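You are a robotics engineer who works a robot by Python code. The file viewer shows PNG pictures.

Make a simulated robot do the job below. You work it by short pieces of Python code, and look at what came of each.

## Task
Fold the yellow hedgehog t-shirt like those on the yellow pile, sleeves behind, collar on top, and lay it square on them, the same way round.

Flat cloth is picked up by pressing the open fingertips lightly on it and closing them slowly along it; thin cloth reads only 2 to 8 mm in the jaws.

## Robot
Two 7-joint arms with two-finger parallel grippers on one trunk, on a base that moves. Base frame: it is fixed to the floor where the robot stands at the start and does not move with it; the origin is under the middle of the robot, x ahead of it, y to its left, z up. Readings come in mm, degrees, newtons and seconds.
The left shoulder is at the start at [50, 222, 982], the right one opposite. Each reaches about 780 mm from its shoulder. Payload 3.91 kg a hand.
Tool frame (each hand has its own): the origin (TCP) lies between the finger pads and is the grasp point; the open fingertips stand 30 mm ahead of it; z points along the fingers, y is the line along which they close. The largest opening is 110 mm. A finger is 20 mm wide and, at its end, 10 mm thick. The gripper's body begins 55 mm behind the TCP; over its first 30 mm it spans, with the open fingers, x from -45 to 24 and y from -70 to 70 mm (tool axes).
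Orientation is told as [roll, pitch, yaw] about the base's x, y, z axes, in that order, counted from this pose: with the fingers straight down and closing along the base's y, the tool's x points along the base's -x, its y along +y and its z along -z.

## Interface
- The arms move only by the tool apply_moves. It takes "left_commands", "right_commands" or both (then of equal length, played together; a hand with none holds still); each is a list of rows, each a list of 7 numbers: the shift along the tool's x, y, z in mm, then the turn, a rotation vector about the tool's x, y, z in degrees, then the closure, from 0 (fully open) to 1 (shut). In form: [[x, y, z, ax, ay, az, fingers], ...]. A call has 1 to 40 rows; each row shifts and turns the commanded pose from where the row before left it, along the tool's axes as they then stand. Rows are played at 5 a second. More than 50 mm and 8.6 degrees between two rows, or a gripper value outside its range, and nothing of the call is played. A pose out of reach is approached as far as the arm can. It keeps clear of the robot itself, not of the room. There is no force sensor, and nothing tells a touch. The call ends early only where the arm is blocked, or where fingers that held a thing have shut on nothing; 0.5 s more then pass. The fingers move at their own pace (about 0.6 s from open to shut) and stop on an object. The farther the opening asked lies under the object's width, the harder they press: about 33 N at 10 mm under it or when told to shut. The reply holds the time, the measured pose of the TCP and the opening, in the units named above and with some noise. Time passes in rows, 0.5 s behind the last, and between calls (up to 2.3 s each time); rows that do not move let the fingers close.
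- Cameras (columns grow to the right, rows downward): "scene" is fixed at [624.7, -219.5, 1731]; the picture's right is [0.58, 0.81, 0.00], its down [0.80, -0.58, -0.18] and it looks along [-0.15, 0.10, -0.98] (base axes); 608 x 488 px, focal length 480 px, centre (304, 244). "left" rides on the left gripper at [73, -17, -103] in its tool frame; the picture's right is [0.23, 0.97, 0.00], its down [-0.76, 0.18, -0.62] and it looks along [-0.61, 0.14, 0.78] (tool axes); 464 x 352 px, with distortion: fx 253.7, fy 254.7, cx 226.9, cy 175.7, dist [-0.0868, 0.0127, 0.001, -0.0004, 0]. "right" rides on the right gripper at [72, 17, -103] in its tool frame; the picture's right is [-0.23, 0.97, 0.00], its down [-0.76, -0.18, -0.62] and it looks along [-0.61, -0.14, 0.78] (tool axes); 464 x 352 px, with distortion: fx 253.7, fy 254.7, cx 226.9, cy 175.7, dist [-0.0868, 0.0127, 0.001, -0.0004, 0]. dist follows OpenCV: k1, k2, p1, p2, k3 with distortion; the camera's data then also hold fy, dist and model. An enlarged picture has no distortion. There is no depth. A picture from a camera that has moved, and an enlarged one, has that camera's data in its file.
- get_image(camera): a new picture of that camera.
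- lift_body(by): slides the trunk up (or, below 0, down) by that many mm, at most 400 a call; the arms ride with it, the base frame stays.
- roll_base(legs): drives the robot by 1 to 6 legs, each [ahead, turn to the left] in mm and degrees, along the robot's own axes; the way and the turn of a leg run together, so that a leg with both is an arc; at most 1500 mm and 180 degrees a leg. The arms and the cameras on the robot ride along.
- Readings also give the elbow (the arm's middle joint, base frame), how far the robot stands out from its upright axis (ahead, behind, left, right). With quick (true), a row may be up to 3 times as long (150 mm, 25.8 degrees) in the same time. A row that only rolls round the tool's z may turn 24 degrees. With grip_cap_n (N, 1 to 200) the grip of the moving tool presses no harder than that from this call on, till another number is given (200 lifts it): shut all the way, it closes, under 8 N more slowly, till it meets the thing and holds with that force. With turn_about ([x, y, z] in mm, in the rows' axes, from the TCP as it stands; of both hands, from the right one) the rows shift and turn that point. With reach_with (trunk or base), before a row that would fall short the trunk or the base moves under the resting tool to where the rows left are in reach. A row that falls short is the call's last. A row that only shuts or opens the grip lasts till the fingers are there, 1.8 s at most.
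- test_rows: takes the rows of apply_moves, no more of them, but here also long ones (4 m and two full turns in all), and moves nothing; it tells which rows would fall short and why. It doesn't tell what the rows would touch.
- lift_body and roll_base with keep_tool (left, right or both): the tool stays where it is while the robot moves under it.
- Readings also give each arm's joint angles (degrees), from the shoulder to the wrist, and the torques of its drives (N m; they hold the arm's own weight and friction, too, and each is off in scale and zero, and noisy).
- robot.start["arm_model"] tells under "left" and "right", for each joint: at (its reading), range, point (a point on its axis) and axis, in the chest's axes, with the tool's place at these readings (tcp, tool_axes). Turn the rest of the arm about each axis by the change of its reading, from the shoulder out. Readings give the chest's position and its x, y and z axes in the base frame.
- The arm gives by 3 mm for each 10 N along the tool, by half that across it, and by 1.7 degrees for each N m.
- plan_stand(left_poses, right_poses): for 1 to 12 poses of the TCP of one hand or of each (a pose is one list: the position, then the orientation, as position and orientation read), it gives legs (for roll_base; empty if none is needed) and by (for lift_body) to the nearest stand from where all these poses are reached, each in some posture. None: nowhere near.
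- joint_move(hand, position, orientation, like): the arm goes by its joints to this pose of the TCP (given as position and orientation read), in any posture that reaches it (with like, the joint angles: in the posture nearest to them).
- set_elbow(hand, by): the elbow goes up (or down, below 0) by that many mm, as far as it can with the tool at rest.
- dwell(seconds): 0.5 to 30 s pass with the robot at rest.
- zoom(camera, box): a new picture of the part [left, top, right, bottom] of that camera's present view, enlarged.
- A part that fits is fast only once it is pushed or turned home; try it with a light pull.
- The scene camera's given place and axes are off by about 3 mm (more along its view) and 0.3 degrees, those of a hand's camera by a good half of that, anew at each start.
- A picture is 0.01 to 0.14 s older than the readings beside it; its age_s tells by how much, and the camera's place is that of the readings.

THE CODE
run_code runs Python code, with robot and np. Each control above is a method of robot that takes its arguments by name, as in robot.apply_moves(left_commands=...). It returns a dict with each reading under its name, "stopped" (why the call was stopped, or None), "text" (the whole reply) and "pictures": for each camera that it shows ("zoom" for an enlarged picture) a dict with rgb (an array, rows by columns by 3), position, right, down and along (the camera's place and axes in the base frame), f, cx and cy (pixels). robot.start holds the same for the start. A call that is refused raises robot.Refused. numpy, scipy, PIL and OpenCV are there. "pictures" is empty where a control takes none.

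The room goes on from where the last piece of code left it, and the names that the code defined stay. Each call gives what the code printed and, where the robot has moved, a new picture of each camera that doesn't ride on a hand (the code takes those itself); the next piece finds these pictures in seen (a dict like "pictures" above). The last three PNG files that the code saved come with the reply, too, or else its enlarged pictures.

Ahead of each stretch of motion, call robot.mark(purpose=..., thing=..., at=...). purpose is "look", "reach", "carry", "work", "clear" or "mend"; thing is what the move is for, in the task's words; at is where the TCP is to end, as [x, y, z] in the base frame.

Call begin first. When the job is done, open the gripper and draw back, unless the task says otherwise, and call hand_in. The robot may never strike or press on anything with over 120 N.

Request:
begin()

```text
The code runs in /workdir/runs/start0.
time_s: 0.0
left_position: [339.6, 38.6, 1127.1]
left_orientation: [-0.1, 0.0, 0.0]
left_width: 110.0
left_joint angles: [155.2, 12.6, -114.2, 78.3, -28.2, 100.8, -122.6]
left_joint torques: [10.21, 0.91, 2.27, -4.88, 0.13, -0.01, -0.01]
left_elbow: [181.0, 269.0, 1246.0]
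right_position: [345.2, -312.0, 1063.9]
right_orientation: [0.1, -0.1, 0.1]
right_width: 110.0
right_joint angles: [-8.4, 131.1, 35.0, 98.8, -45.2, 101.7, -150.1]
right_joint torques: [5.7, 6.27, 4.4, -3.16, 0.12, 0.05, -0.12]
right_elbow: [96.0, -439.0, 1181.0]
trunk travel left (down, up): [-224.0, 259.0]
robot x, y, heading: [1.1, -0.4, 0.2]
stands out: [390.0, 290.0, 340.0, 510.0]
chest position: [0.0, -0.0, 981.7]
chest axes: [[1.0, 0.0, 0.0], [0.0, 1.0, 0.0], [0.0, 0.0, 1.0]]
at 0 s; pictures: scene
```

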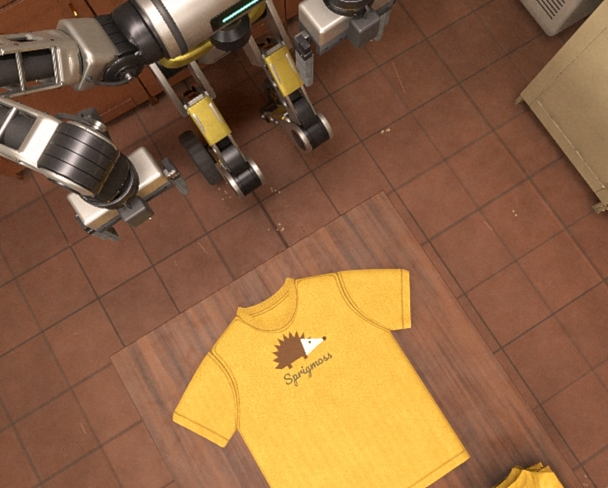

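```python
from PIL import Image
import cv2, json
print(robot.start.keys())
print({k:v for k,v in robot.start.items() if k not in('pictures','text')})
def save(p,name,scale=1):
    im=Image.fromarray(p['rgb'])
    if scale!=1: im=im.resize((int(im.width*scale),int(im.height*scale)),Image.LANCZOS)
    im.save(name)
P={}
for c in ['scene','left','right']:
    r=robot.get_image(camera=c)
    p=r['pictures'][c]; P[c]=p
    print(c,{k:v for k,v in p.items() if k!='rgb'})
    save(p,c+'.png',2)
```

```text
dict_keys(['stopped', 'text', 'time_s', 'left_position', 'left_orientation', 'left_width', 'left_joint angles', 'left_joint torques', 'left_elbow', 'right_position', 'right_orientation', 'right_width', 'right_joint angles', 'right_joint torques', 'right_elbow', 'trunk travel left (down, up)', 'robot x, y, heading', 'stands out', 'chest position', 'chest axes', 'pictures', 'arm_model'])
{'stopped': None, 'time_s': 0.0, 'left_position': [339.6, 38.6, 1127.1], 'left_orientation': [-0.1, 0.0, 0.0], 'left_width': 110.0, 'left_joint angles': [155.2, 12.6, -114.2, 78.3, -28.2, 100.8, -122.6], 'left_joint torques': [10.21, 0.91, 2.27, -4.88, 0.13, -0.01, -0.01], 'left_elbow': [181.0, 269.0, 1246.0], 'right_position': [345.2, -312.0, 1063.9], 'right_orientation': [0.1, -0.1, 0.1], 'right_width': 110.0, 'right_joint angles': [-8.4, 131.1, 35.0, 98.8, -45.2, 101.7, -150.1], 'right_joint torques': [5.7, 6.27, 4.4, -3.16, 0.12, 0.05, -0.12], 'right_elbow': [96.0, -439.0, 1181.0], 'trunk travel left (down, up)': [-224.0, 259.0], 'robot x, y, heading': [1.1, -0.4, 0.2], 'stands out': [390.0, 290.0, 340.0, 510.0], 'chest position': [0.0, -0.0, 981.7], 'chest axes': [[1.0, 0.0, 0.0], [0.0, 1.0, 0.0], [0.0, 0.0, 1.0]], 'arm_model': {'left': {'at': [155.22, 12.57, -114.22, 78.28, -28.15, 100.76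, -122.63], 'range': [[-66.0, 170.0], [-23.0, 147.0], [-147.0, 147.0], [2.0, 144.0], [-164.0, 164.0], [-115.0, 115.0], [-172.0, 172.0]], 'point': [[50.0, 157.8, 0.0], [50.0, 222.2, 0.0], [86.5, 241.7, 79.1], [180.9, 269.2, 263.9], [235.8, 200.8, 298.5], [339.5, 38.8, 335.4], [339.5, 38.8, 280.4]], 'axis': [[0.0, -1.0, 0.0], [-0.9079, 0.0, 0.4191], [-0.4091, -0.2176, -0.8862], [0.7906, 0.4005, -0.4633], [-0.5293, 0.8273, -0.1881], [0.8423, 0.539, 0.0001], [-0.0009, 0.0011, 1.0]], 'slides': [False, False, False, False, False, False, False], 'tcp': [339.6, 38.6, 145.4], 'tool_axes': [[-1.0, 0.0002, -0.0009], [0.0002, 1.0, -0.0011], [0.0009, -0.0011, -1.0]]}, 'right': {'at': [-8.38, 131.06, 34.96, 98.85, -45.17, 101.67, -150.15], 'range': [[-66.0, 170.0], [-23.0, 147.0], [-147.0, 147.0], [2.0, 144.0], [-164.0, 164.0], [-115.0, 115.0], [-172.0, 172.0]], 'point': [[50.0, -157.8, 0.0], [50.0, -222.2, 0.0], [58.5, -289.6, 58.0], [96.0, -439.1, 199.6], [178.8, -407.9, 232.2], [345.0, -312.3, 272.2], [345.0, -312.2, 217.2]], 'axis': [[0.0, -1.0, 0.0], [-0.9893, 0.0, 0.1458], [0.0958, -0.754, 0.6499], [-0.4768, 0.5384, 0.6949], [0.8487, 0.4879, 0.2043], [-0.4986, 0.8668, 0.0009], [0.0013, 0.0017, -1.0]], 'slides': [False, False, False, False, False, False, False], 'tcp': [345.2, -312.0, 82.2], 'tool_axes': [[-1.0, -0.0009, -0.0013], [-0.0009, 1.0, 0.0017], [0.0013, 0.0017, -1.0]]}}}
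scene {'position': array([ 624.7, -219.5, 1731. ]), 'right': array([0.5846, 0.8113, 0.    ]), 'down': array([ 0.7981, -0.5751, -0.1796]), 'along': array([-0.1457,  0.105 , -0.9837]), 'f': 479.8, 'cx': 304.0, 'cy': 244.0, 'age_s': 0.022}
left {'position': array([ 267.8,   21.9, 1230.2]), 'right': array([-0.2268,  0.9739, -0.0012]), 'down': array([0.7609, 0.1779, 0.624 ]), 'along': array([ 0.6079,  0.1406, -0.7815]), 'f': 253.7, 'cx': 226.9, 'cy': 175.7, 'fy': 254.7, 'dist': array([-0.0868,  0.0127,  0.001 , -0.0004,  0.    ]), 'model': 'radial', 'age_s': 0.027}
right {'position': array([ 273.1, -295.4, 1167.4]), 'right': array([0.2265, 0.9739, 0.0023]), 'down': array([ 0.7608, -0.1784,  0.6241]), 'along': array([ 0.6082, -0.1397, -0.7813]), 'f': 253.7, 'cx': 226.9, 'cy': 175.7, 'fy': 254.7, 'dist': array([-0.0868,  0.0127,  0.001 , -0.0004,  0.    ]), 'model': 'radial', 'age_s': 0.045}
at 0 s; pictures: scene.png, left.png, right.png
```

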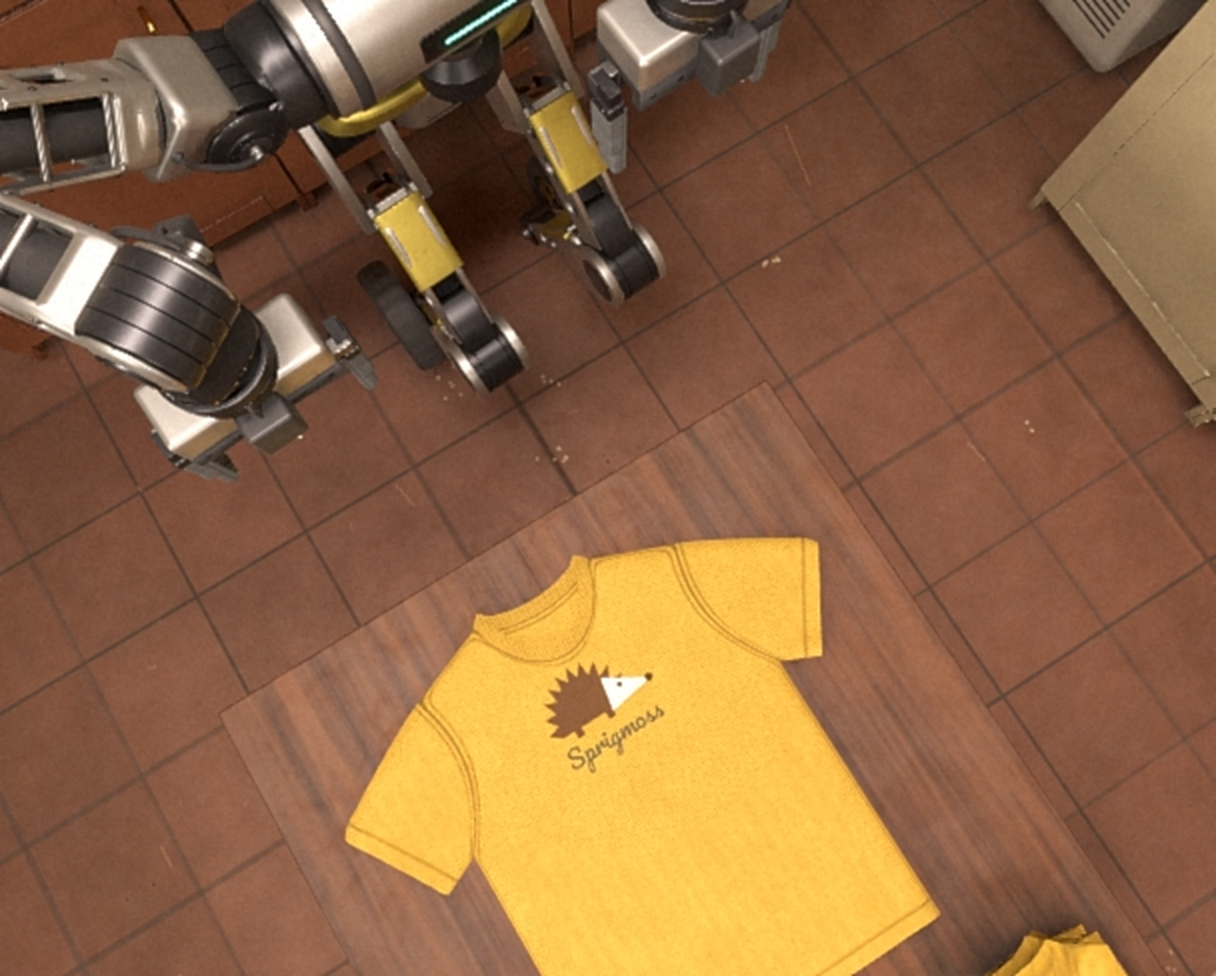

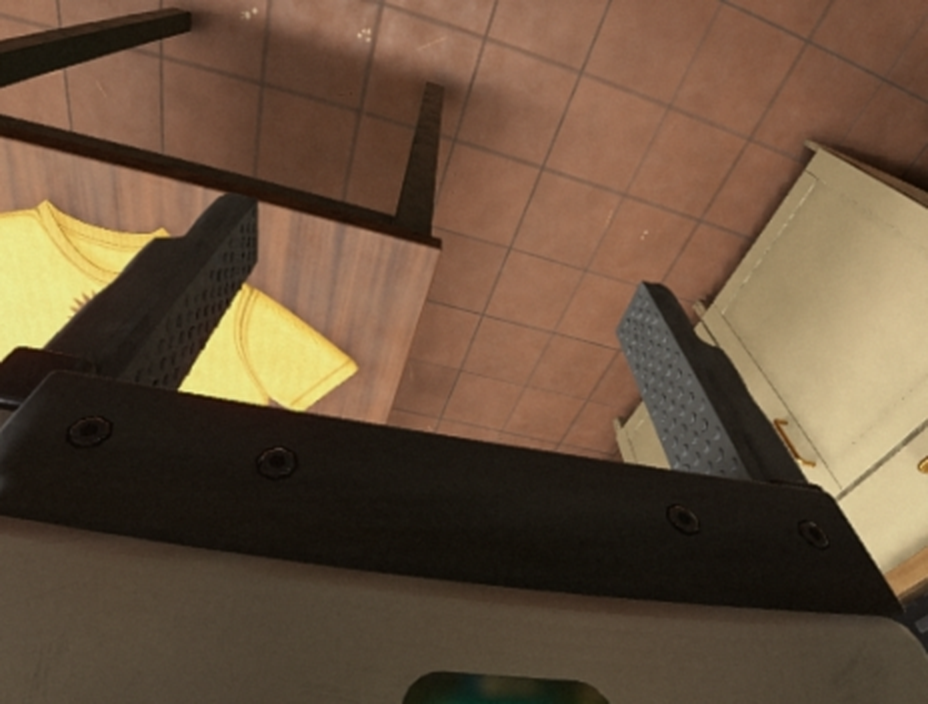

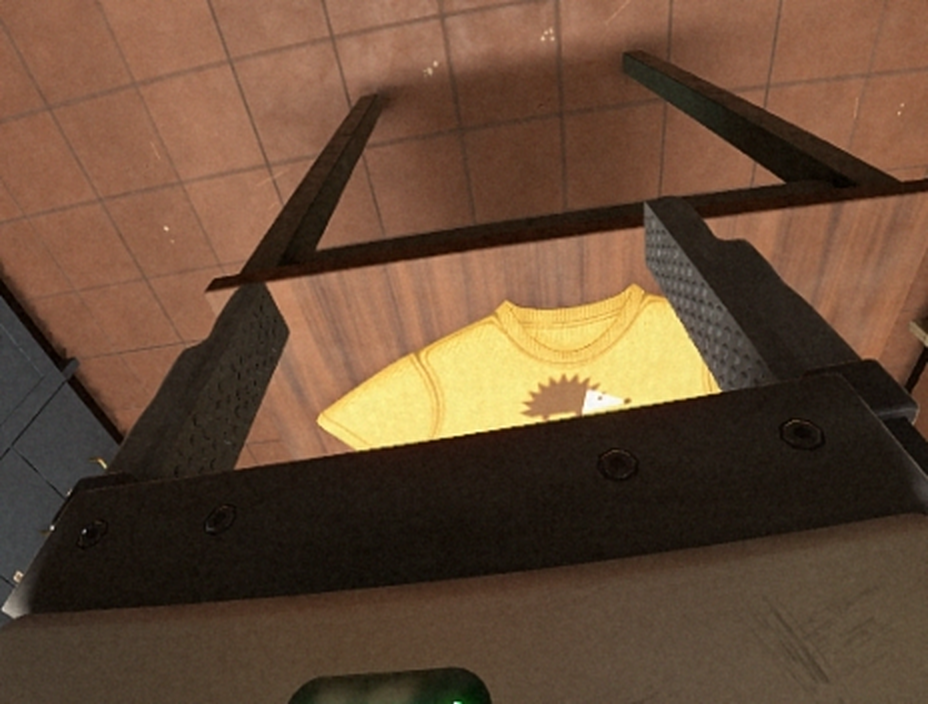

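```python
def ray(p,u,v):
    fx=p['f']; fy=p.get('fy',fx)
    if 'dist' in p and p.get('dist') is not None:
        K=np.array([[fx,0,p['cx']],[0,fy,p['cy']],[0,0,1.]])
        xy=cv2.undistortPoints(np.array([[[u,v]]],float),K,np.array(p['dist'],float))[0,0]
    else: xy=((u-p['cx'])/fx,(v-p['cy'])/fy)
    d=np.array(p['along'])+xy[0]*np.array(p['right'])+xy[1]*np.array(p['down'])
    return np.array(p['position'],float),d/np.linalg.norm(d)
def onz(p,u,v,z):
    o,d=ray(p,u,v); return o+d*(z-o[2])/d[2]
def tri(obs):
    A=np.zeros((3,3));b=np.zeros(3)
    R=[ray(*o) for o in obs]
    for o,d in R:
        M=np.eye(3)-np.outer(d,d);A+=M;b+=M@o
    x=np.linalg.solve(A,b)
    return x.round(1),[round(float(np.linalg.norm(np.cross(x-o,d))),1) for o,d in R]
def proj(p,X):
    X=np.atleast_2d(np.array(X,float))-p['position']
    x=X@p['right']/(X@p['along']); y=X@p['down']/(X@p['along'])
    if p.get('dist') is not None:
        k1,k2,p1,p2,k3=p['dist']; r2=x*x+y*y; s=1+k1*r2+k2*r2*r2+k3*r2**3
        x,y=x*s+2*p1*x*y+p2*(r2+2*x*x), y*s+p1*(r2+2*y*y)+2*p2*x*y
    return np.stack([p['cx']+p['f']*x,p['cy']+p.get('fy',p['f'])*y],1)
S,L,R=P['scene'],P['left'],P['right']
h=lambda p,u,v:(p,u/2-.25,v/2-.25)
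print('corner L',tri([h(S,766,381),h(L,441,249)]))
print('corner R',tri([h(S,220,713),h(R,206,292)]))
print('collar R',tri([h(S,478,614),h(R,507,300),h(L,47,200)]))
print('collar L',tri([h(S,578,556),h(R,636,284),h(L,165,229)]))
print('sleeve L',tri([h(S,817,539),h(L,358,368)]))
print('sleeve R',tri([h(S,345,836),h(R,318,420)]))
z=robot.zoom(camera='scene',box=[470,420,608,488])['pictures']['zoom']; save(z,'z1.png')
z=robot.zoom(camera='scene',box=[160,250,480,488])['pictures']['zoom']; save(z,'z2.png')
print(z['rgb'].shape)
```

```text
corner L (array([488.3,  65.8, 800.5]), [7.0, 7.0])
corner R (array([ 445.5, -547.5,  803.4]), [4.5, 4.5])
collar R (array([ 511.3, -300.1,  805.4]), [7.0, 3.9, 3.3])
collar L (array([ 521.5, -191.4,  802.6]), [8.4, 3.5, 5.3])
sleeve L (array([644.1,   6.5, 810. ]), [6.9, 6.9])
sleeve R (array([ 608.2, -511.1,  807.3]), [4.4, 4.4])
(488, 608, 3)
at 0 s; pictures: z1.png, z2.png
```

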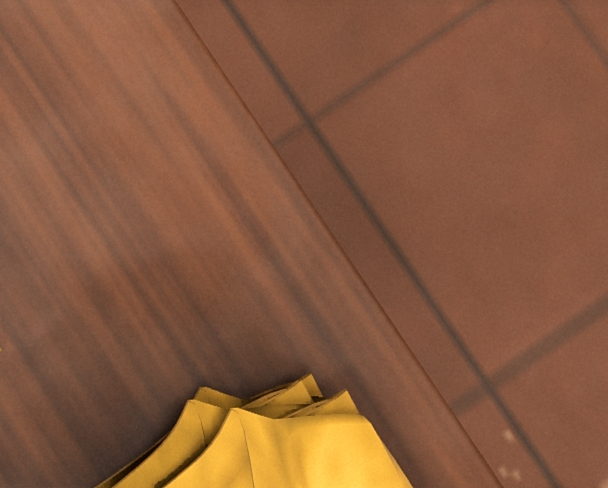

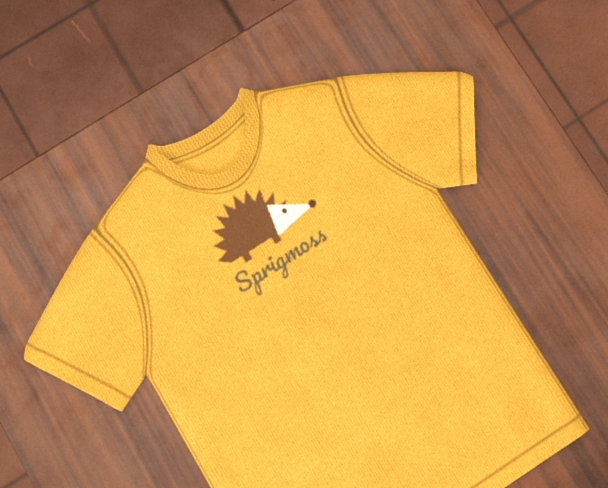

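```python
def topview(p,z,x0,x1,y0,y1,s=1.0,grid=50,name=None):
    # picture: up = +x (ahead), left = +y
    xs=np.arange(x1,x0,-1/s); ys=np.arange(y1,y0,-1/s)
    X,Y=np.meshgrid(xs,ys,indexing='ij')
    pts=np.stack([X.ravel(),Y.ravel(),np.full(X.size,z)],1)
    uv=proj(p,pts).astype(np.float32)
    rel=pts-p['position']; dep=rel@p['along']
    bad=(dep<=1)|(np.hypot(rel@p['right'],rel@p['down'])>1.35*dep)
    uv[bad]=-10
    im=cv2.remap(np.ascontiguousarray(p['rgb']),uv[:,0].reshape(X.shape),uv[:,1].reshape(X.shape),cv2.INTER_CUBIC)
    if grid:
        ov=im.copy()
        for x in np.arange(np.ceil(x0/grid)*grid,x1,grid):
            r=int(round((x1-x)*s)); cv2.line(ov,(0,r),(im.shape[1],r),(0,255,255),1); cv2.putText(im,str(int(x)),(2,r-2),0,0.4,(255,255,255),1); cv2.putText(ov,str(int(x)),(2,r-2),0,0.4,(255,255,255),1)
        for y in np.arange(np.ceil(y0/grid)*grid,y1,grid):
            c=int(round((y1-y)*s)); cv2.line(ov,(c,0),(c,im.shape[0]),(0,255,255),1); cv2.putText(im,str(int(y)),(c+2,12),0,0.4,(255,255,255),1); cv2.putText(ov,str(int(y)),(c+2,12),0,0.4,(255,255,255),1)
        im=cv2.addWeighted(im,0.7,ov,0.3,0)
    if name: Image.fromarray(im).save(name)
    return im
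topview(S,800,400,1250,-650,200,1.2,name='t1.png')
topview(R,800,400,800,-650,200,1.2,name='t2.png')
topview(L,800,400,800,-650,200,1.2,name='t3.png');
```

```text
at 0 s; pictures: t1.png, t2.png, t3.png
```

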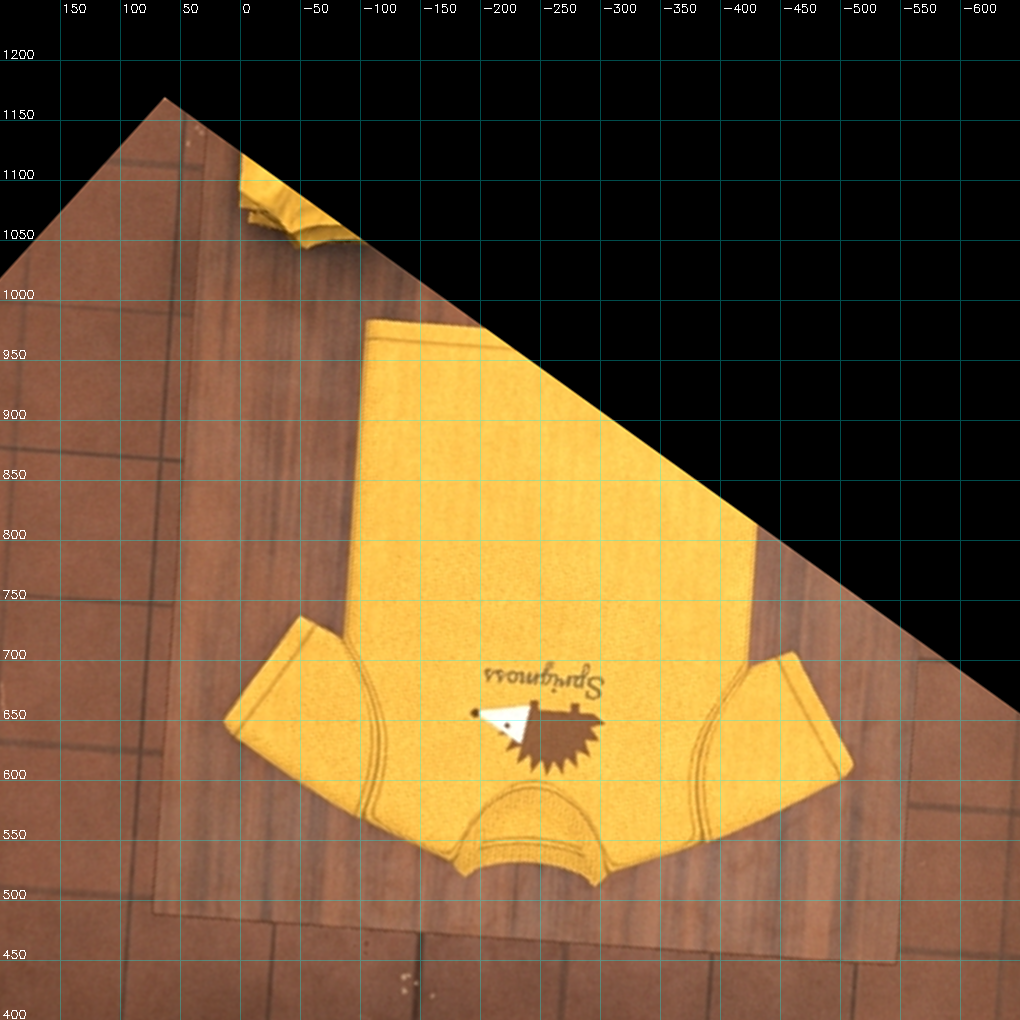

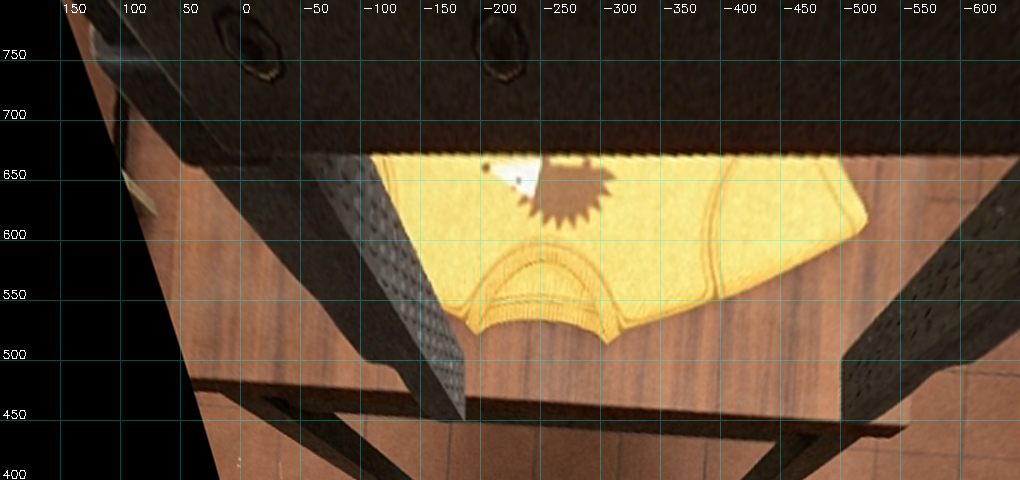

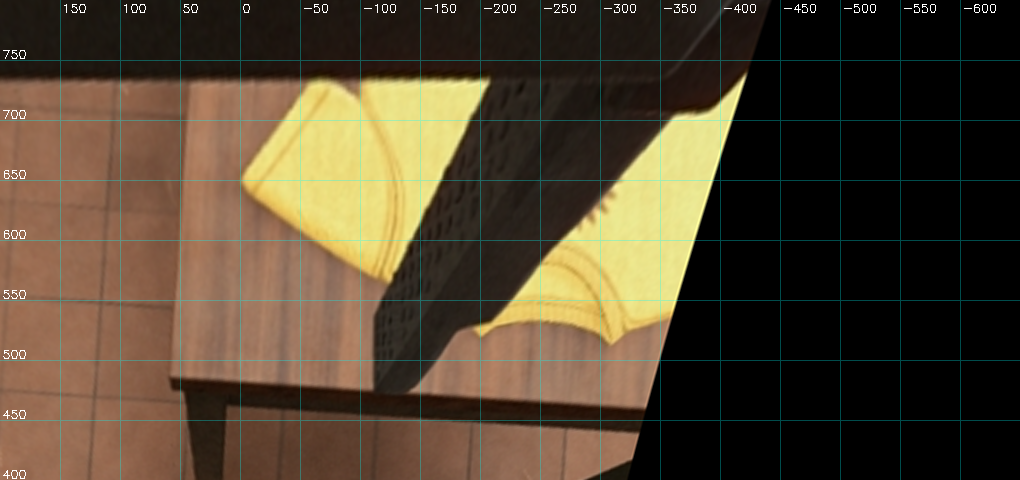

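```python
topview(S,0,-800,2000,-1600,1600,0.33,grid=200,name='t1.png')
topview(R,0,-400,2000,-2000,1600,0.3,grid=200,name='t2.png')
topview(L,0,-400,2000,-1600,2000,0.3,grid=200,name='t3.png');
```

```text
at 0 s; pictures: t1.png, t2.png, t3.png
```

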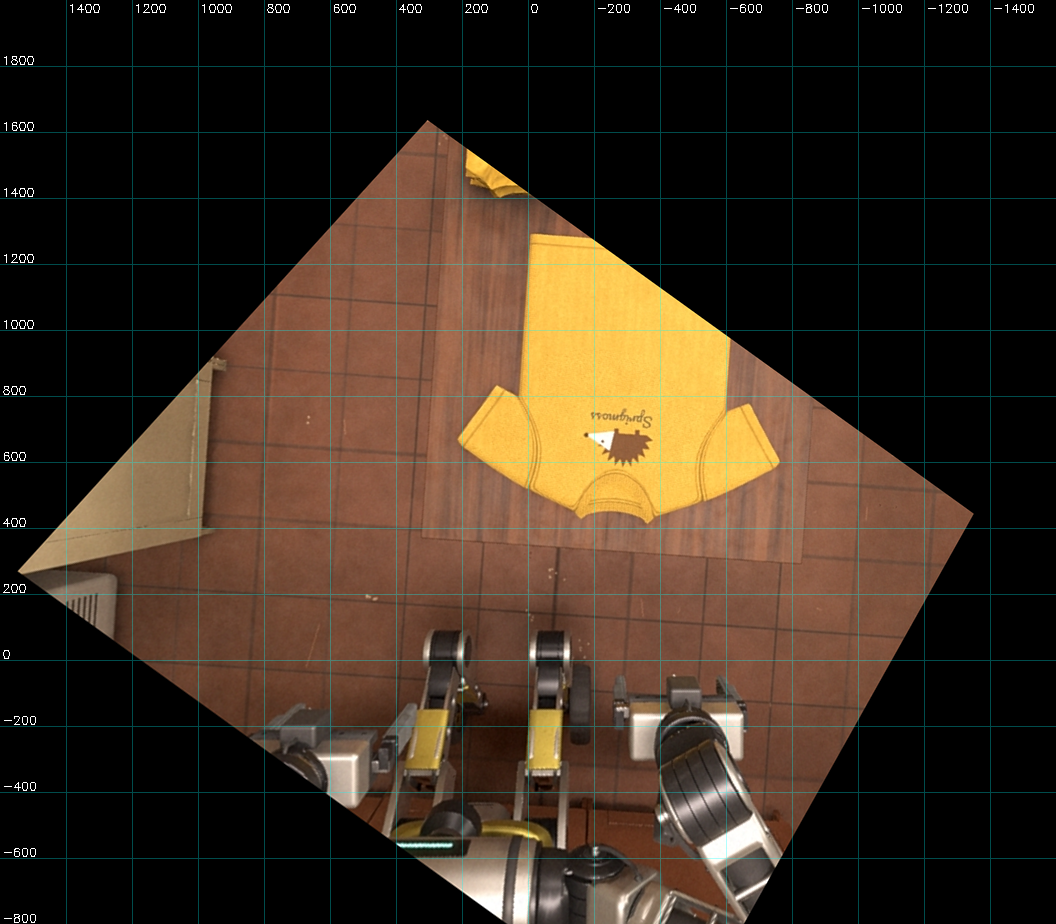

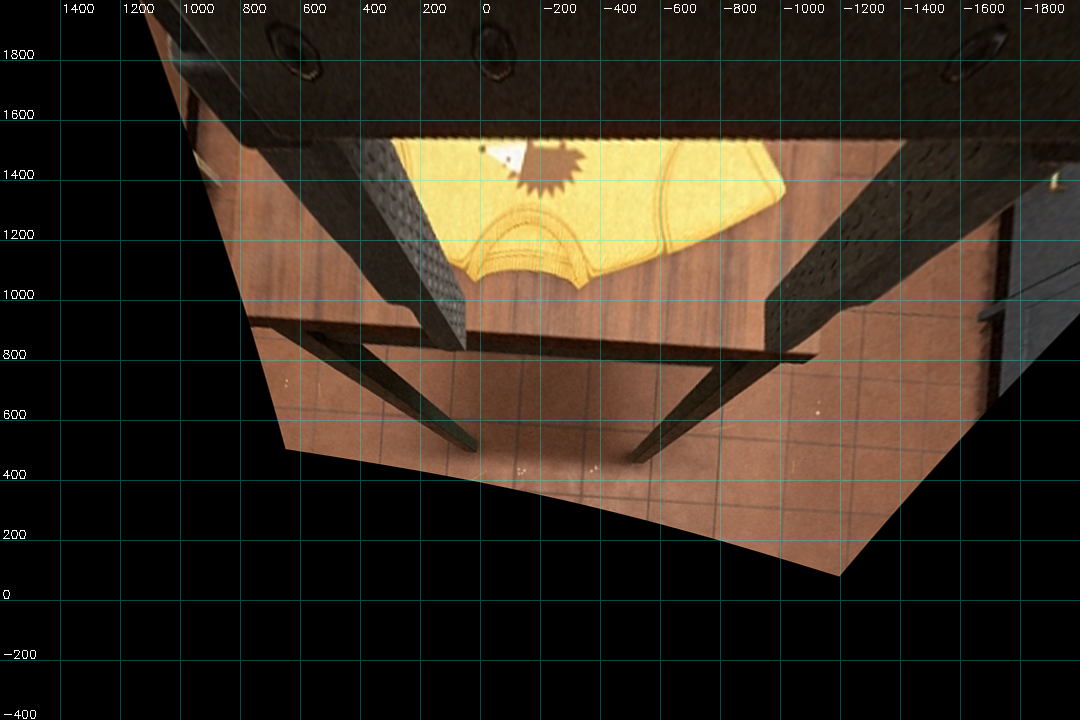

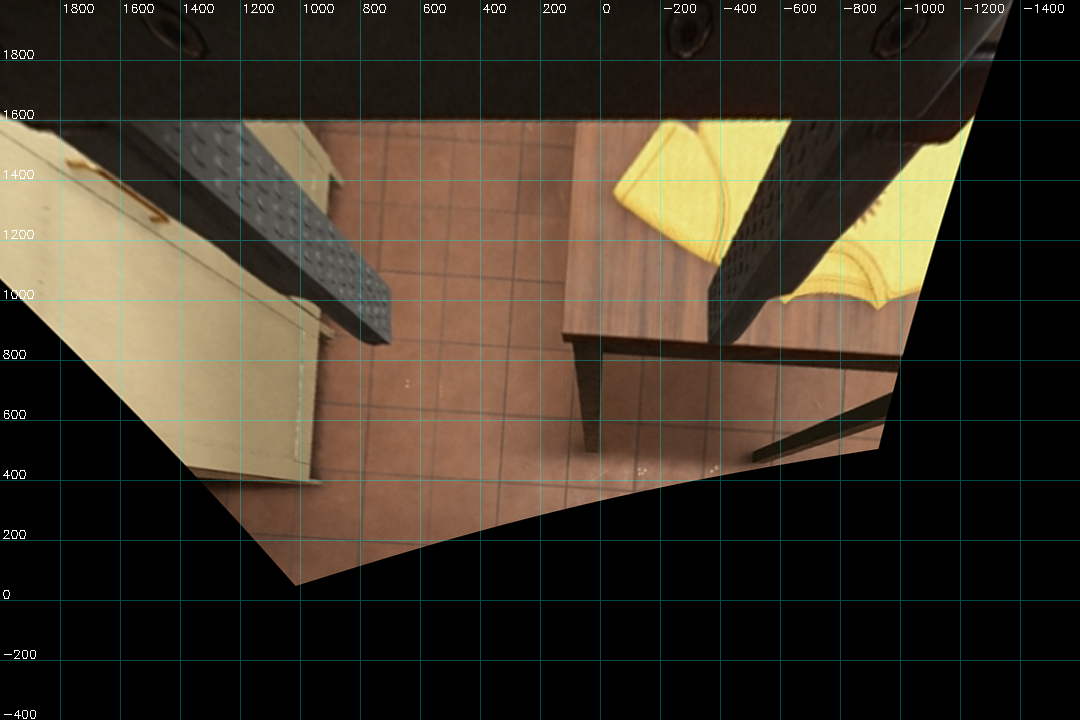

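```python
import time,os
print(os.cpu_count())
z=robot.zoom(camera='scene',box=[130,0,370,200])['pictures']['zoom']; save(z,'z1.png',1.5)
z=robot.zoom(camera='left',box=[130,20,290,150])['pictures']['zoom']; save(z,'z2.png',1.5)
z=robot.zoom(camera='scene',box=[220,265,320,345])['pictures']['zoom']; save(z,'z3.png',1.5)
print({k:v for k,v in z.items() if k!='rgb'})
```

```text
2
{'position': array([ 624.7, -219.5, 1731. ]), 'right': array([0.5846, 0.8113, 0.    ]), 'down': array([ 0.7981, -0.5751, -0.1796]), 'along': array([-0.1457,  0.105 , -0.9837]), 'f': 2917.1, 'cx': 510.7, 'cy': -126.9, 'age_s': 0.022}
at 0 s; pictures: z1.png, z2.png, z3.png
```

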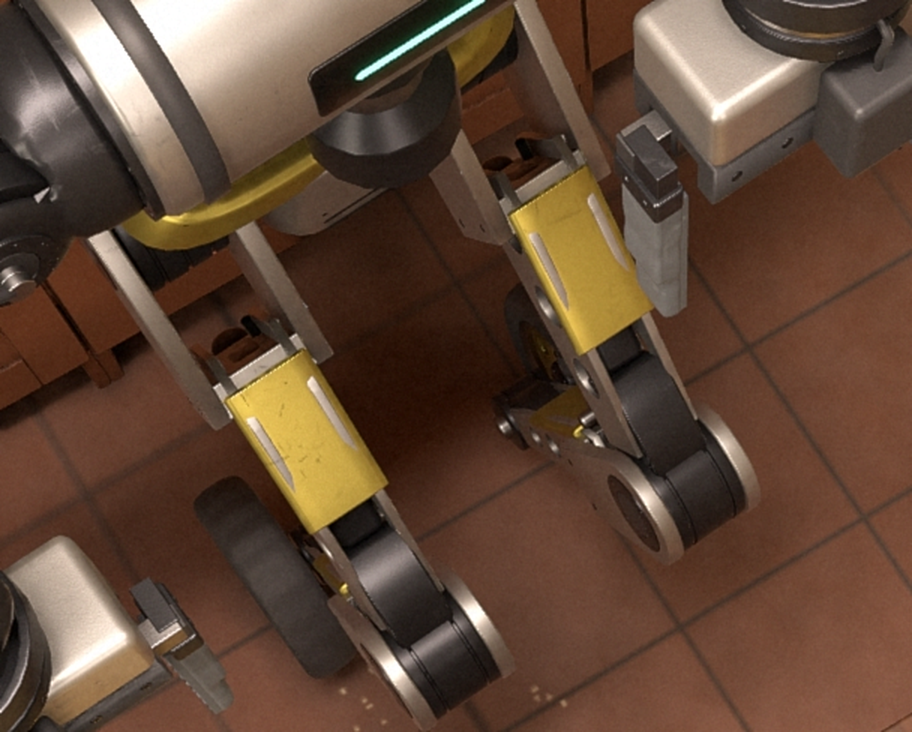

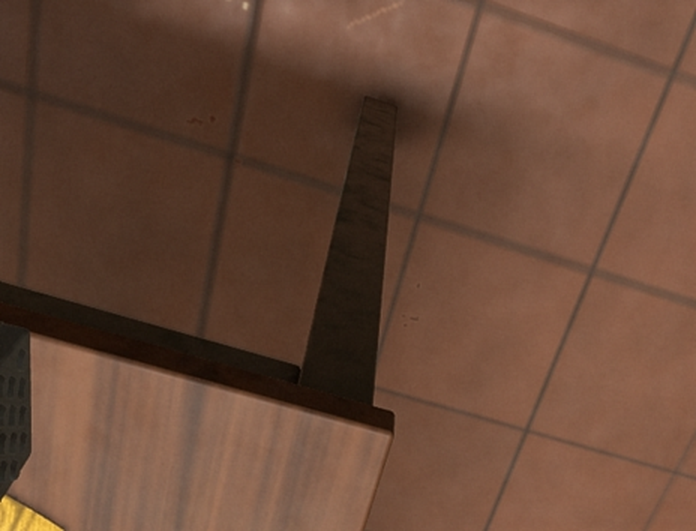

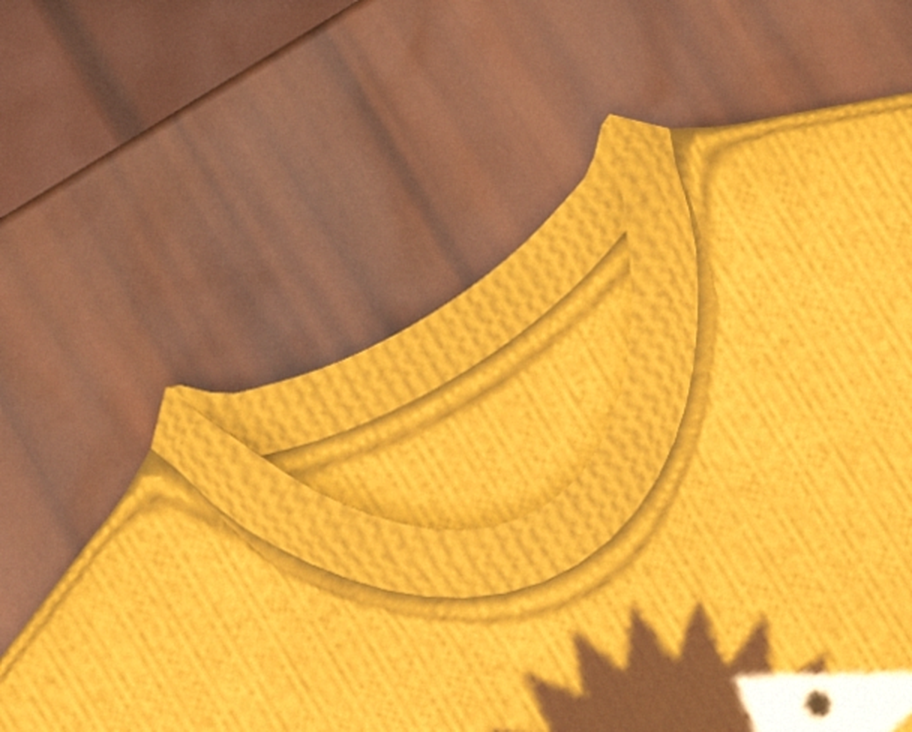

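```python
ZR=robot.zoom(camera='right',box=[235,120,345,210])['pictures']['zoom']; save(ZR,'z1.png',2)
ZL=robot.zoom(camera='left',box=[0,80,110,170])['pictures']['zoom']; save(ZL,'z2.png',2)
ZS=z
print({k:v for k,v in ZL.items() if k!='rgb'},ZL['rgb'].shape)
print({k:v for k,v in ZR.items() if k!='rgb'})
```

```text
{'position': array([ 267.8,   21.9, 1230.2]), 'right': array([-0.2268,  0.9739, -0.0012]), 'down': array([0.7609, 0.1779, 0.624 ]), 'along': array([ 0.6079,  0.1406, -0.7815]), 'f': 915.5, 'cx': 891.8, 'cy': 375.3, 'age_s': 0.027} (354, 464, 3)
{'position': array([ 273.1, -295.4, 1167.4]), 'right': array([0.2265, 0.9739, 0.0023]), 'down': array([ 0.7608, -0.1784,  0.6241]), 'along': array([ 0.6082, -0.1397, -0.7813]), 'f': 980.0, 'cx': -17.5, 'cy': 219.8, 'age_s': 0.045}
at 0 s; pictures: z1.png, z2.png
```

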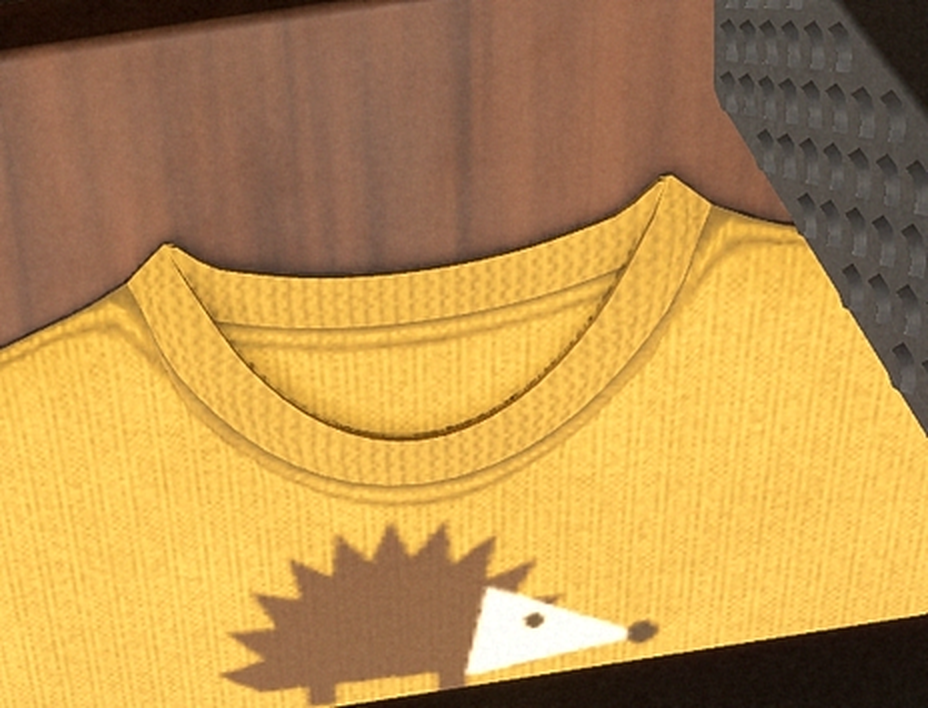

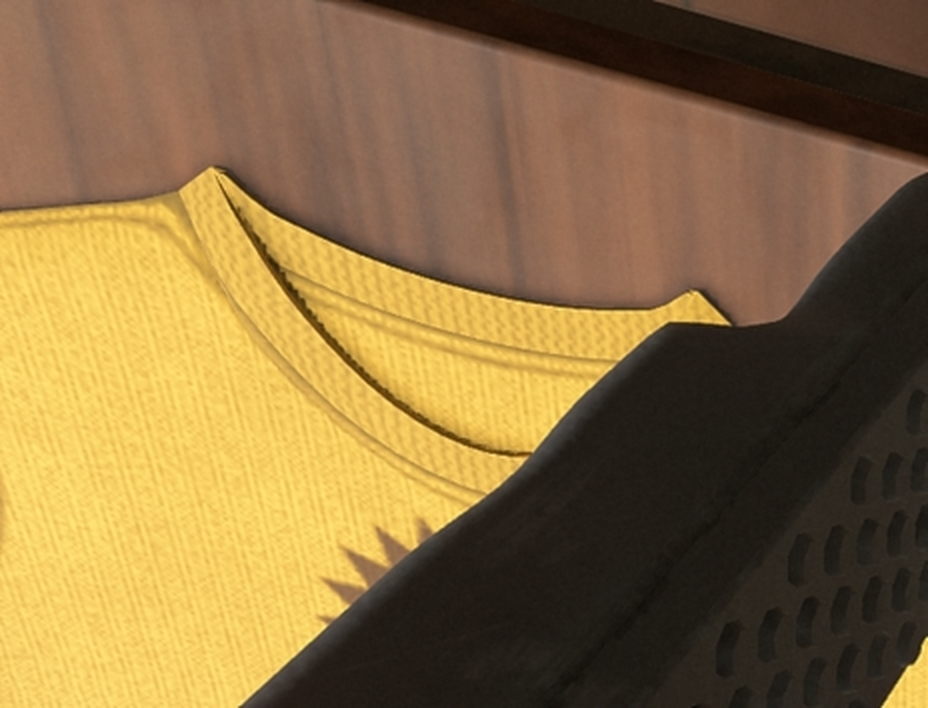

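```python
g=lambda p,u,v,s:(p,(u+.5)/s-.5,(v+.5)/s-.5)
for nm,a,b,c in [('tipR',(167,243),(214,167),(170,386)),('tipL',(667,175),(693,290),(610,115)),('baseR',(126,285),(179,191),(152,448)),('spike1',(223,634),(344,546),(527,676))]:
    print(nm,tri([g(ZR,*a,2),g(ZL,*b,2)]), onz(*g(ZS,*c,1.5),803).round(1))
from scipy.spatial.transform import Rotation as Rot
AM=robot.start['arm_model']
def fk(hand,q,full=False):
    m=AM[hand]; Rm=np.eye(3); t=np.zeros(3); pts=[];axs=[]
    for i in range(7):
        p=np.array(m['point'][i]); a=np.array(m['axis'][i]); a=a/np.linalg.norm(a)
        pts.append(Rm@p+t); axs.append(Rm@a)
        Ri=Rot.from_rotvec(a*np.radians(q[i]-m['at'][i])).as_matrix()
        t=t+Rm@(p-Ri@p); Rm=Rm@Ri
    tcp=Rm@np.array(m['tcp'])+t; A=Rm@np.array(m['tool_axes']).T
    return (tcp,A,np.array(pts),np.array(axs)) if full else (tcp,A)
for hd in ['left','right']:
    t,A,pts,axs=fk(hd,[0,0,0,2,0,0,0],True); print(hd,t.round(),pts.round(),axs.round(2))
```

```text
tipR (array([ 511.3, -304.7,  804.6]), [0.3, 0.3]) [ 513.9 -294.4  803. ]
tipL (array([ 518.2, -197.8,  805.2]), [0.4, 0.4]) [ 521.4 -186.   803. ]
baseR (array([ 520.4, -315.4,  803.8]), [0.6, 0.6]) [ 522.3 -304.7  803. ]
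spike1 (array([ 630.7, -309.4,  798.8]), [5.7, 5.7]) [ 606.8 -267.9  803. ]
left [  67.  222. -776.] [[  50.  158.    0.]
 [  50.  222.    0.]
 [  50.  222.  -89.]
 [  70.  222. -298.]
 [  53.  222. -390.]
 [  60.  222. -586.]
 [  62.  222. -641.]] [[ 0.   -1.    0.  ]
 [ 1.    0.    0.  ]
 [-0.    0.    1.  ]
 [-0.   -1.    0.  ]
 [-0.03  0.    1.  ]
 [-0.   -1.    0.  ]
 [-0.03  0.    1.  ]]
right [  67. -222. -776.] [[  50. -158.    0.]
 [  50. -222.    0.]
 [  50. -222.  -89.]
 [  70. -222. -298.]
 [  53. -222. -390.]
 [  60. -222. -586.]
 [  62. -222. -641.]] [[ 0.   -1.    0.  ]
 [-1.    0.    0.  ]
 [-0.   -0.   -1.  ]
 [ 0.   -1.    0.  ]
 [ 0.03 -0.   -1.  ]
 [-0.   -1.    0.  ]
 [ 0.03 -0.   -1.  ]]
at 0 s; pictures: none, as the robot has not moved
```

```python
TH=np.radians(-3.9); O=np.array([514.8,-251.2,0]); U=np.array([np.cos(TH),np.sin(TH),0]); V=np.array([-np.sin(TH),np.cos(TH),0]); Z=np.array([0,0,1.])
W=lambda u,v,z:O+u*U+v*V+z*Z
def T(p):
    p=np.array(p,float); p=np.append(p,0) if len(p)==2 else p
    return np.array([(p-O)@U,(p-O)@V,p[2]])
def simlegs(x,y,hd,legs):
    for a,t in legs:
        for i in range(100):
            hd+=t/200; x+=a/100*np.cos(np.radians(hd)); y+=a/100*np.sin(np.radians(hd)); hd+=t/200
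    return x,y,hd
legs=[[60,64],[855,-68]]
x,y,hd=simlegs(1.1,-.4,.2,legs); print(x,y,hd,T([x,y]))
def show(r,keys=('time_s','stopped','left_position','left_orientation','left_width','right_position','right_orientation','right_width','robot x, y, heading','chest position')):
    for k in keys: print(k,r.get(k))
robot.mark(purpose='reach',thing='yellow hedgehog t-shirt',at=[round(x+345*np.cos(np.radians(hd))+312*np.sin(np.radians(hd))),round(y+345*np.sin(np.radians(hd))-312*np.cos(np.radians(hd))),1064])
r=robot.roll_base(legs=legs); print(r['text']); last=r
def snap(c,name=None,s=2):
    p=robot.get_image(camera=c)['pictures'][c]
    if name: save(p,name,s)
    return p
R1=snap('right','right.png'); L1=snap('left','left.png')
```

```text
745.6204642851822 435.2200682891893 -3.8000000000002627 [183.59888799 700.52983178   0.        ]
time_s: 7.4
left_position: [1083.4, 452.0, 1127.1]
left_orientation: [-0.1, -0.1, -3.7]
left_width: 110.0
left_joint angles: [155.1, 12.5, -114.1, 78.2, -28.2, 100.8, -122.5]
left_joint torques: [10.93, 1.34, 2.35, -4.42, 0.09, -0.09, 0.04]
left_elbow: [941.0, 693.0, 1245.0]
right_position: [1066.6, 102.5, 1063.8]
right_orientation: [0.1, -0.1, -3.7]
right_width: 110.0
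right_joint angles: [-8.4, 131.1, 35.0, 98.9, -45.2, 101.6, -150.1]
right_joint torques: [6.01, 6.57, 4.3, -2.87, 0.08, 0.0, -0.1]
right_elbow: [810.0, -8.0, 1181.0]
trunk travel left (down, up): [-224.0, 259.0]
robot x, y, heading: [740.7, 437.7, -3.6]
stands out: [390.0, 290.0, 340.0, 510.0]
chest position: [742.1, 436.0, 981.7]
chest axes: [[0.9979, -0.0647, 0.0002], [0.0647, 0.9979, 0.0], [-0.0002, 0.0, 1.0]]
cut short: leg 2
at 7 s; pictures: scene, right.png, left.png
```

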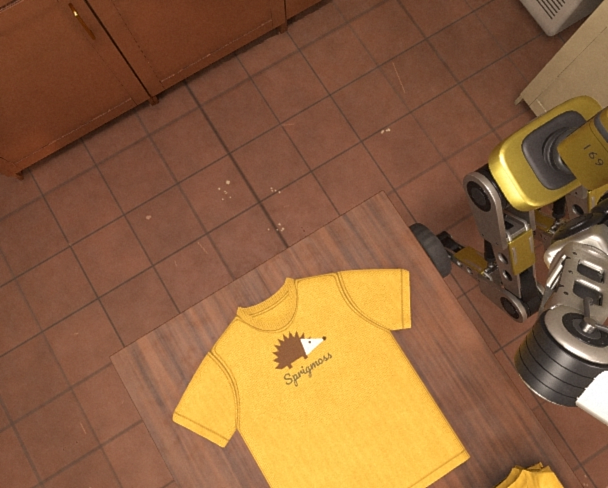

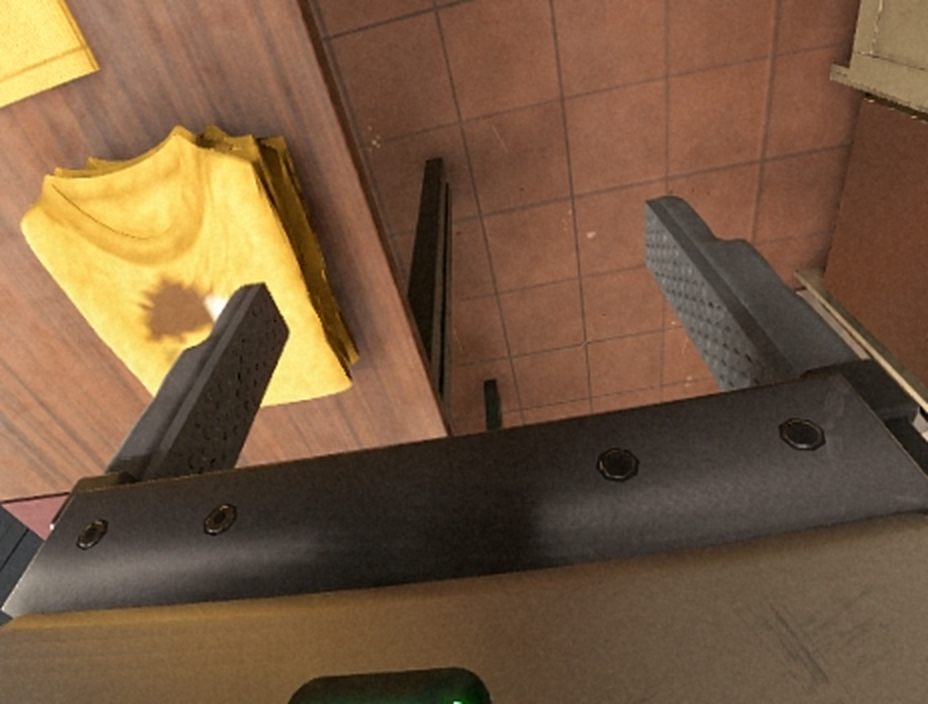

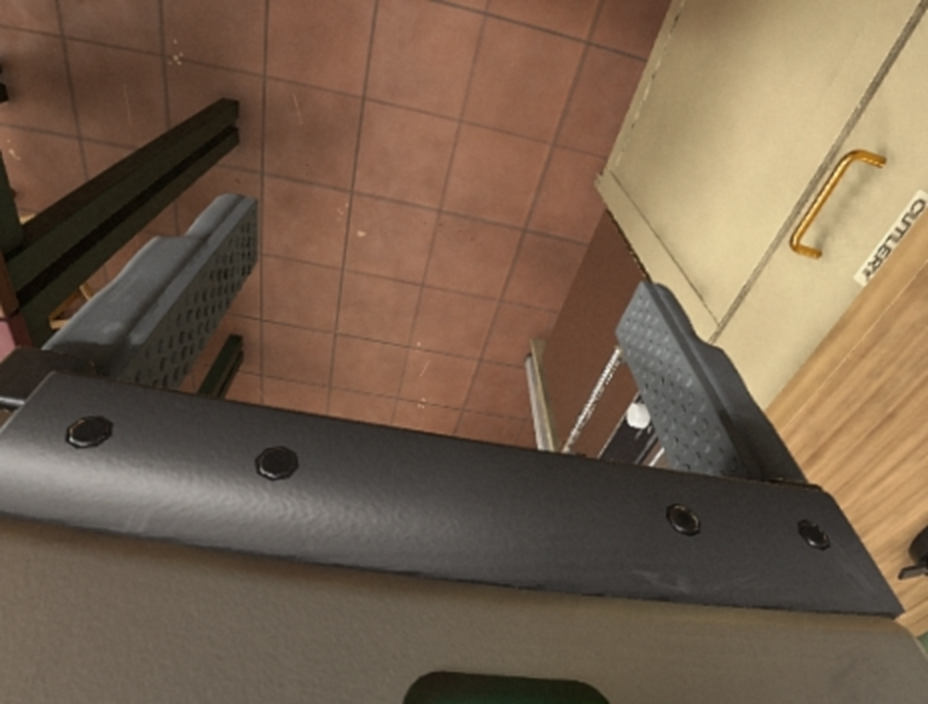

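```python
print(r['stopped'], [k for k in r.keys()])
ZP1=robot.zoom(camera='right',box=[0,50,200,215])['pictures']['zoom']; save(ZP1,'z1.png',2.4)
ZP2=robot.zoom(camera='right',box=[70,55,170,135])['pictures']['zoom']; save(ZP2,'z2.png',2.4)
def tview(p,z,u0,u1,v0,v1,s=1.0,grid=50,name=None):
    # table frame; picture: right = +u, up = +v
    us=np.arange(u0,u1,1/s); vs=np.arange(v1,v0,-1/s)
    Vv,Uu=np.meshgrid(vs,us,indexing='ij')
    pts=O+Uu.ravel()[:,None]*U+Vv.ravel()[:,None]*V+z*Z
    uv=proj(p,pts).astype(np.float32)
    rel=pts-p['position']; dep=rel@p['along']
    bad=(dep<=1)|(np.hypot(rel@p['right'],rel@p['down'])>1.45*dep)
    uv[bad]=-10
    im=cv2.remap(np.ascontiguousarray(p['rgb']),uv[:,0].reshape(Uu.shape),uv[:,1].reshape(Uu.shape),cv2.INTER_CUBIC)
    if grid:
        ov=im.copy()
        for v in np.arange(np.ceil(v0/grid)*grid,v1,grid):
            rr=int(round((v1-v)*s)); cv2.line(ov,(0,rr),(im.shape[1],rr),(0,255,255),1)
            for q in (im,ov): cv2.putText(q,str(int(v)),(2,rr-2),0,0.4,(255,255,255),1)
        for u in np.arange(np.ceil(u0/grid)*grid,u1,grid):
            c=int(round((u-u0)*s)); cv2.line(ov,(c,0),(c,im.shape[0]),(0,255,255),1)
            for q in (im,ov): cv2.putText(q,str(int(u)),(c+2,12),0,0.4,(255,255,255),1)
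        im=cv2.addWeighted(im,0.7,ov,0.3,0)
    if name: Image.fromarray(im).save(name)
    return im
tview(R1,801,400,1050,-100,400,1.6,name='t1.png');
```

```text
None ['stopped', 'text', 'time_s', 'left_position', 'left_orientation', 'left_width', 'left_joint angles', 'left_joint torques', 'left_elbow', 'right_position', 'right_orientation', 'right_width', 'right_joint angles', 'right_joint torques', 'right_elbow', 'trunk travel left (down, up)', 'robot x, y, heading', 'stands out', 'chest position', 'chest axes', 'cut short', 'pictures']
at 7 s; pictures: z1.png, z2.png, t1.png
```

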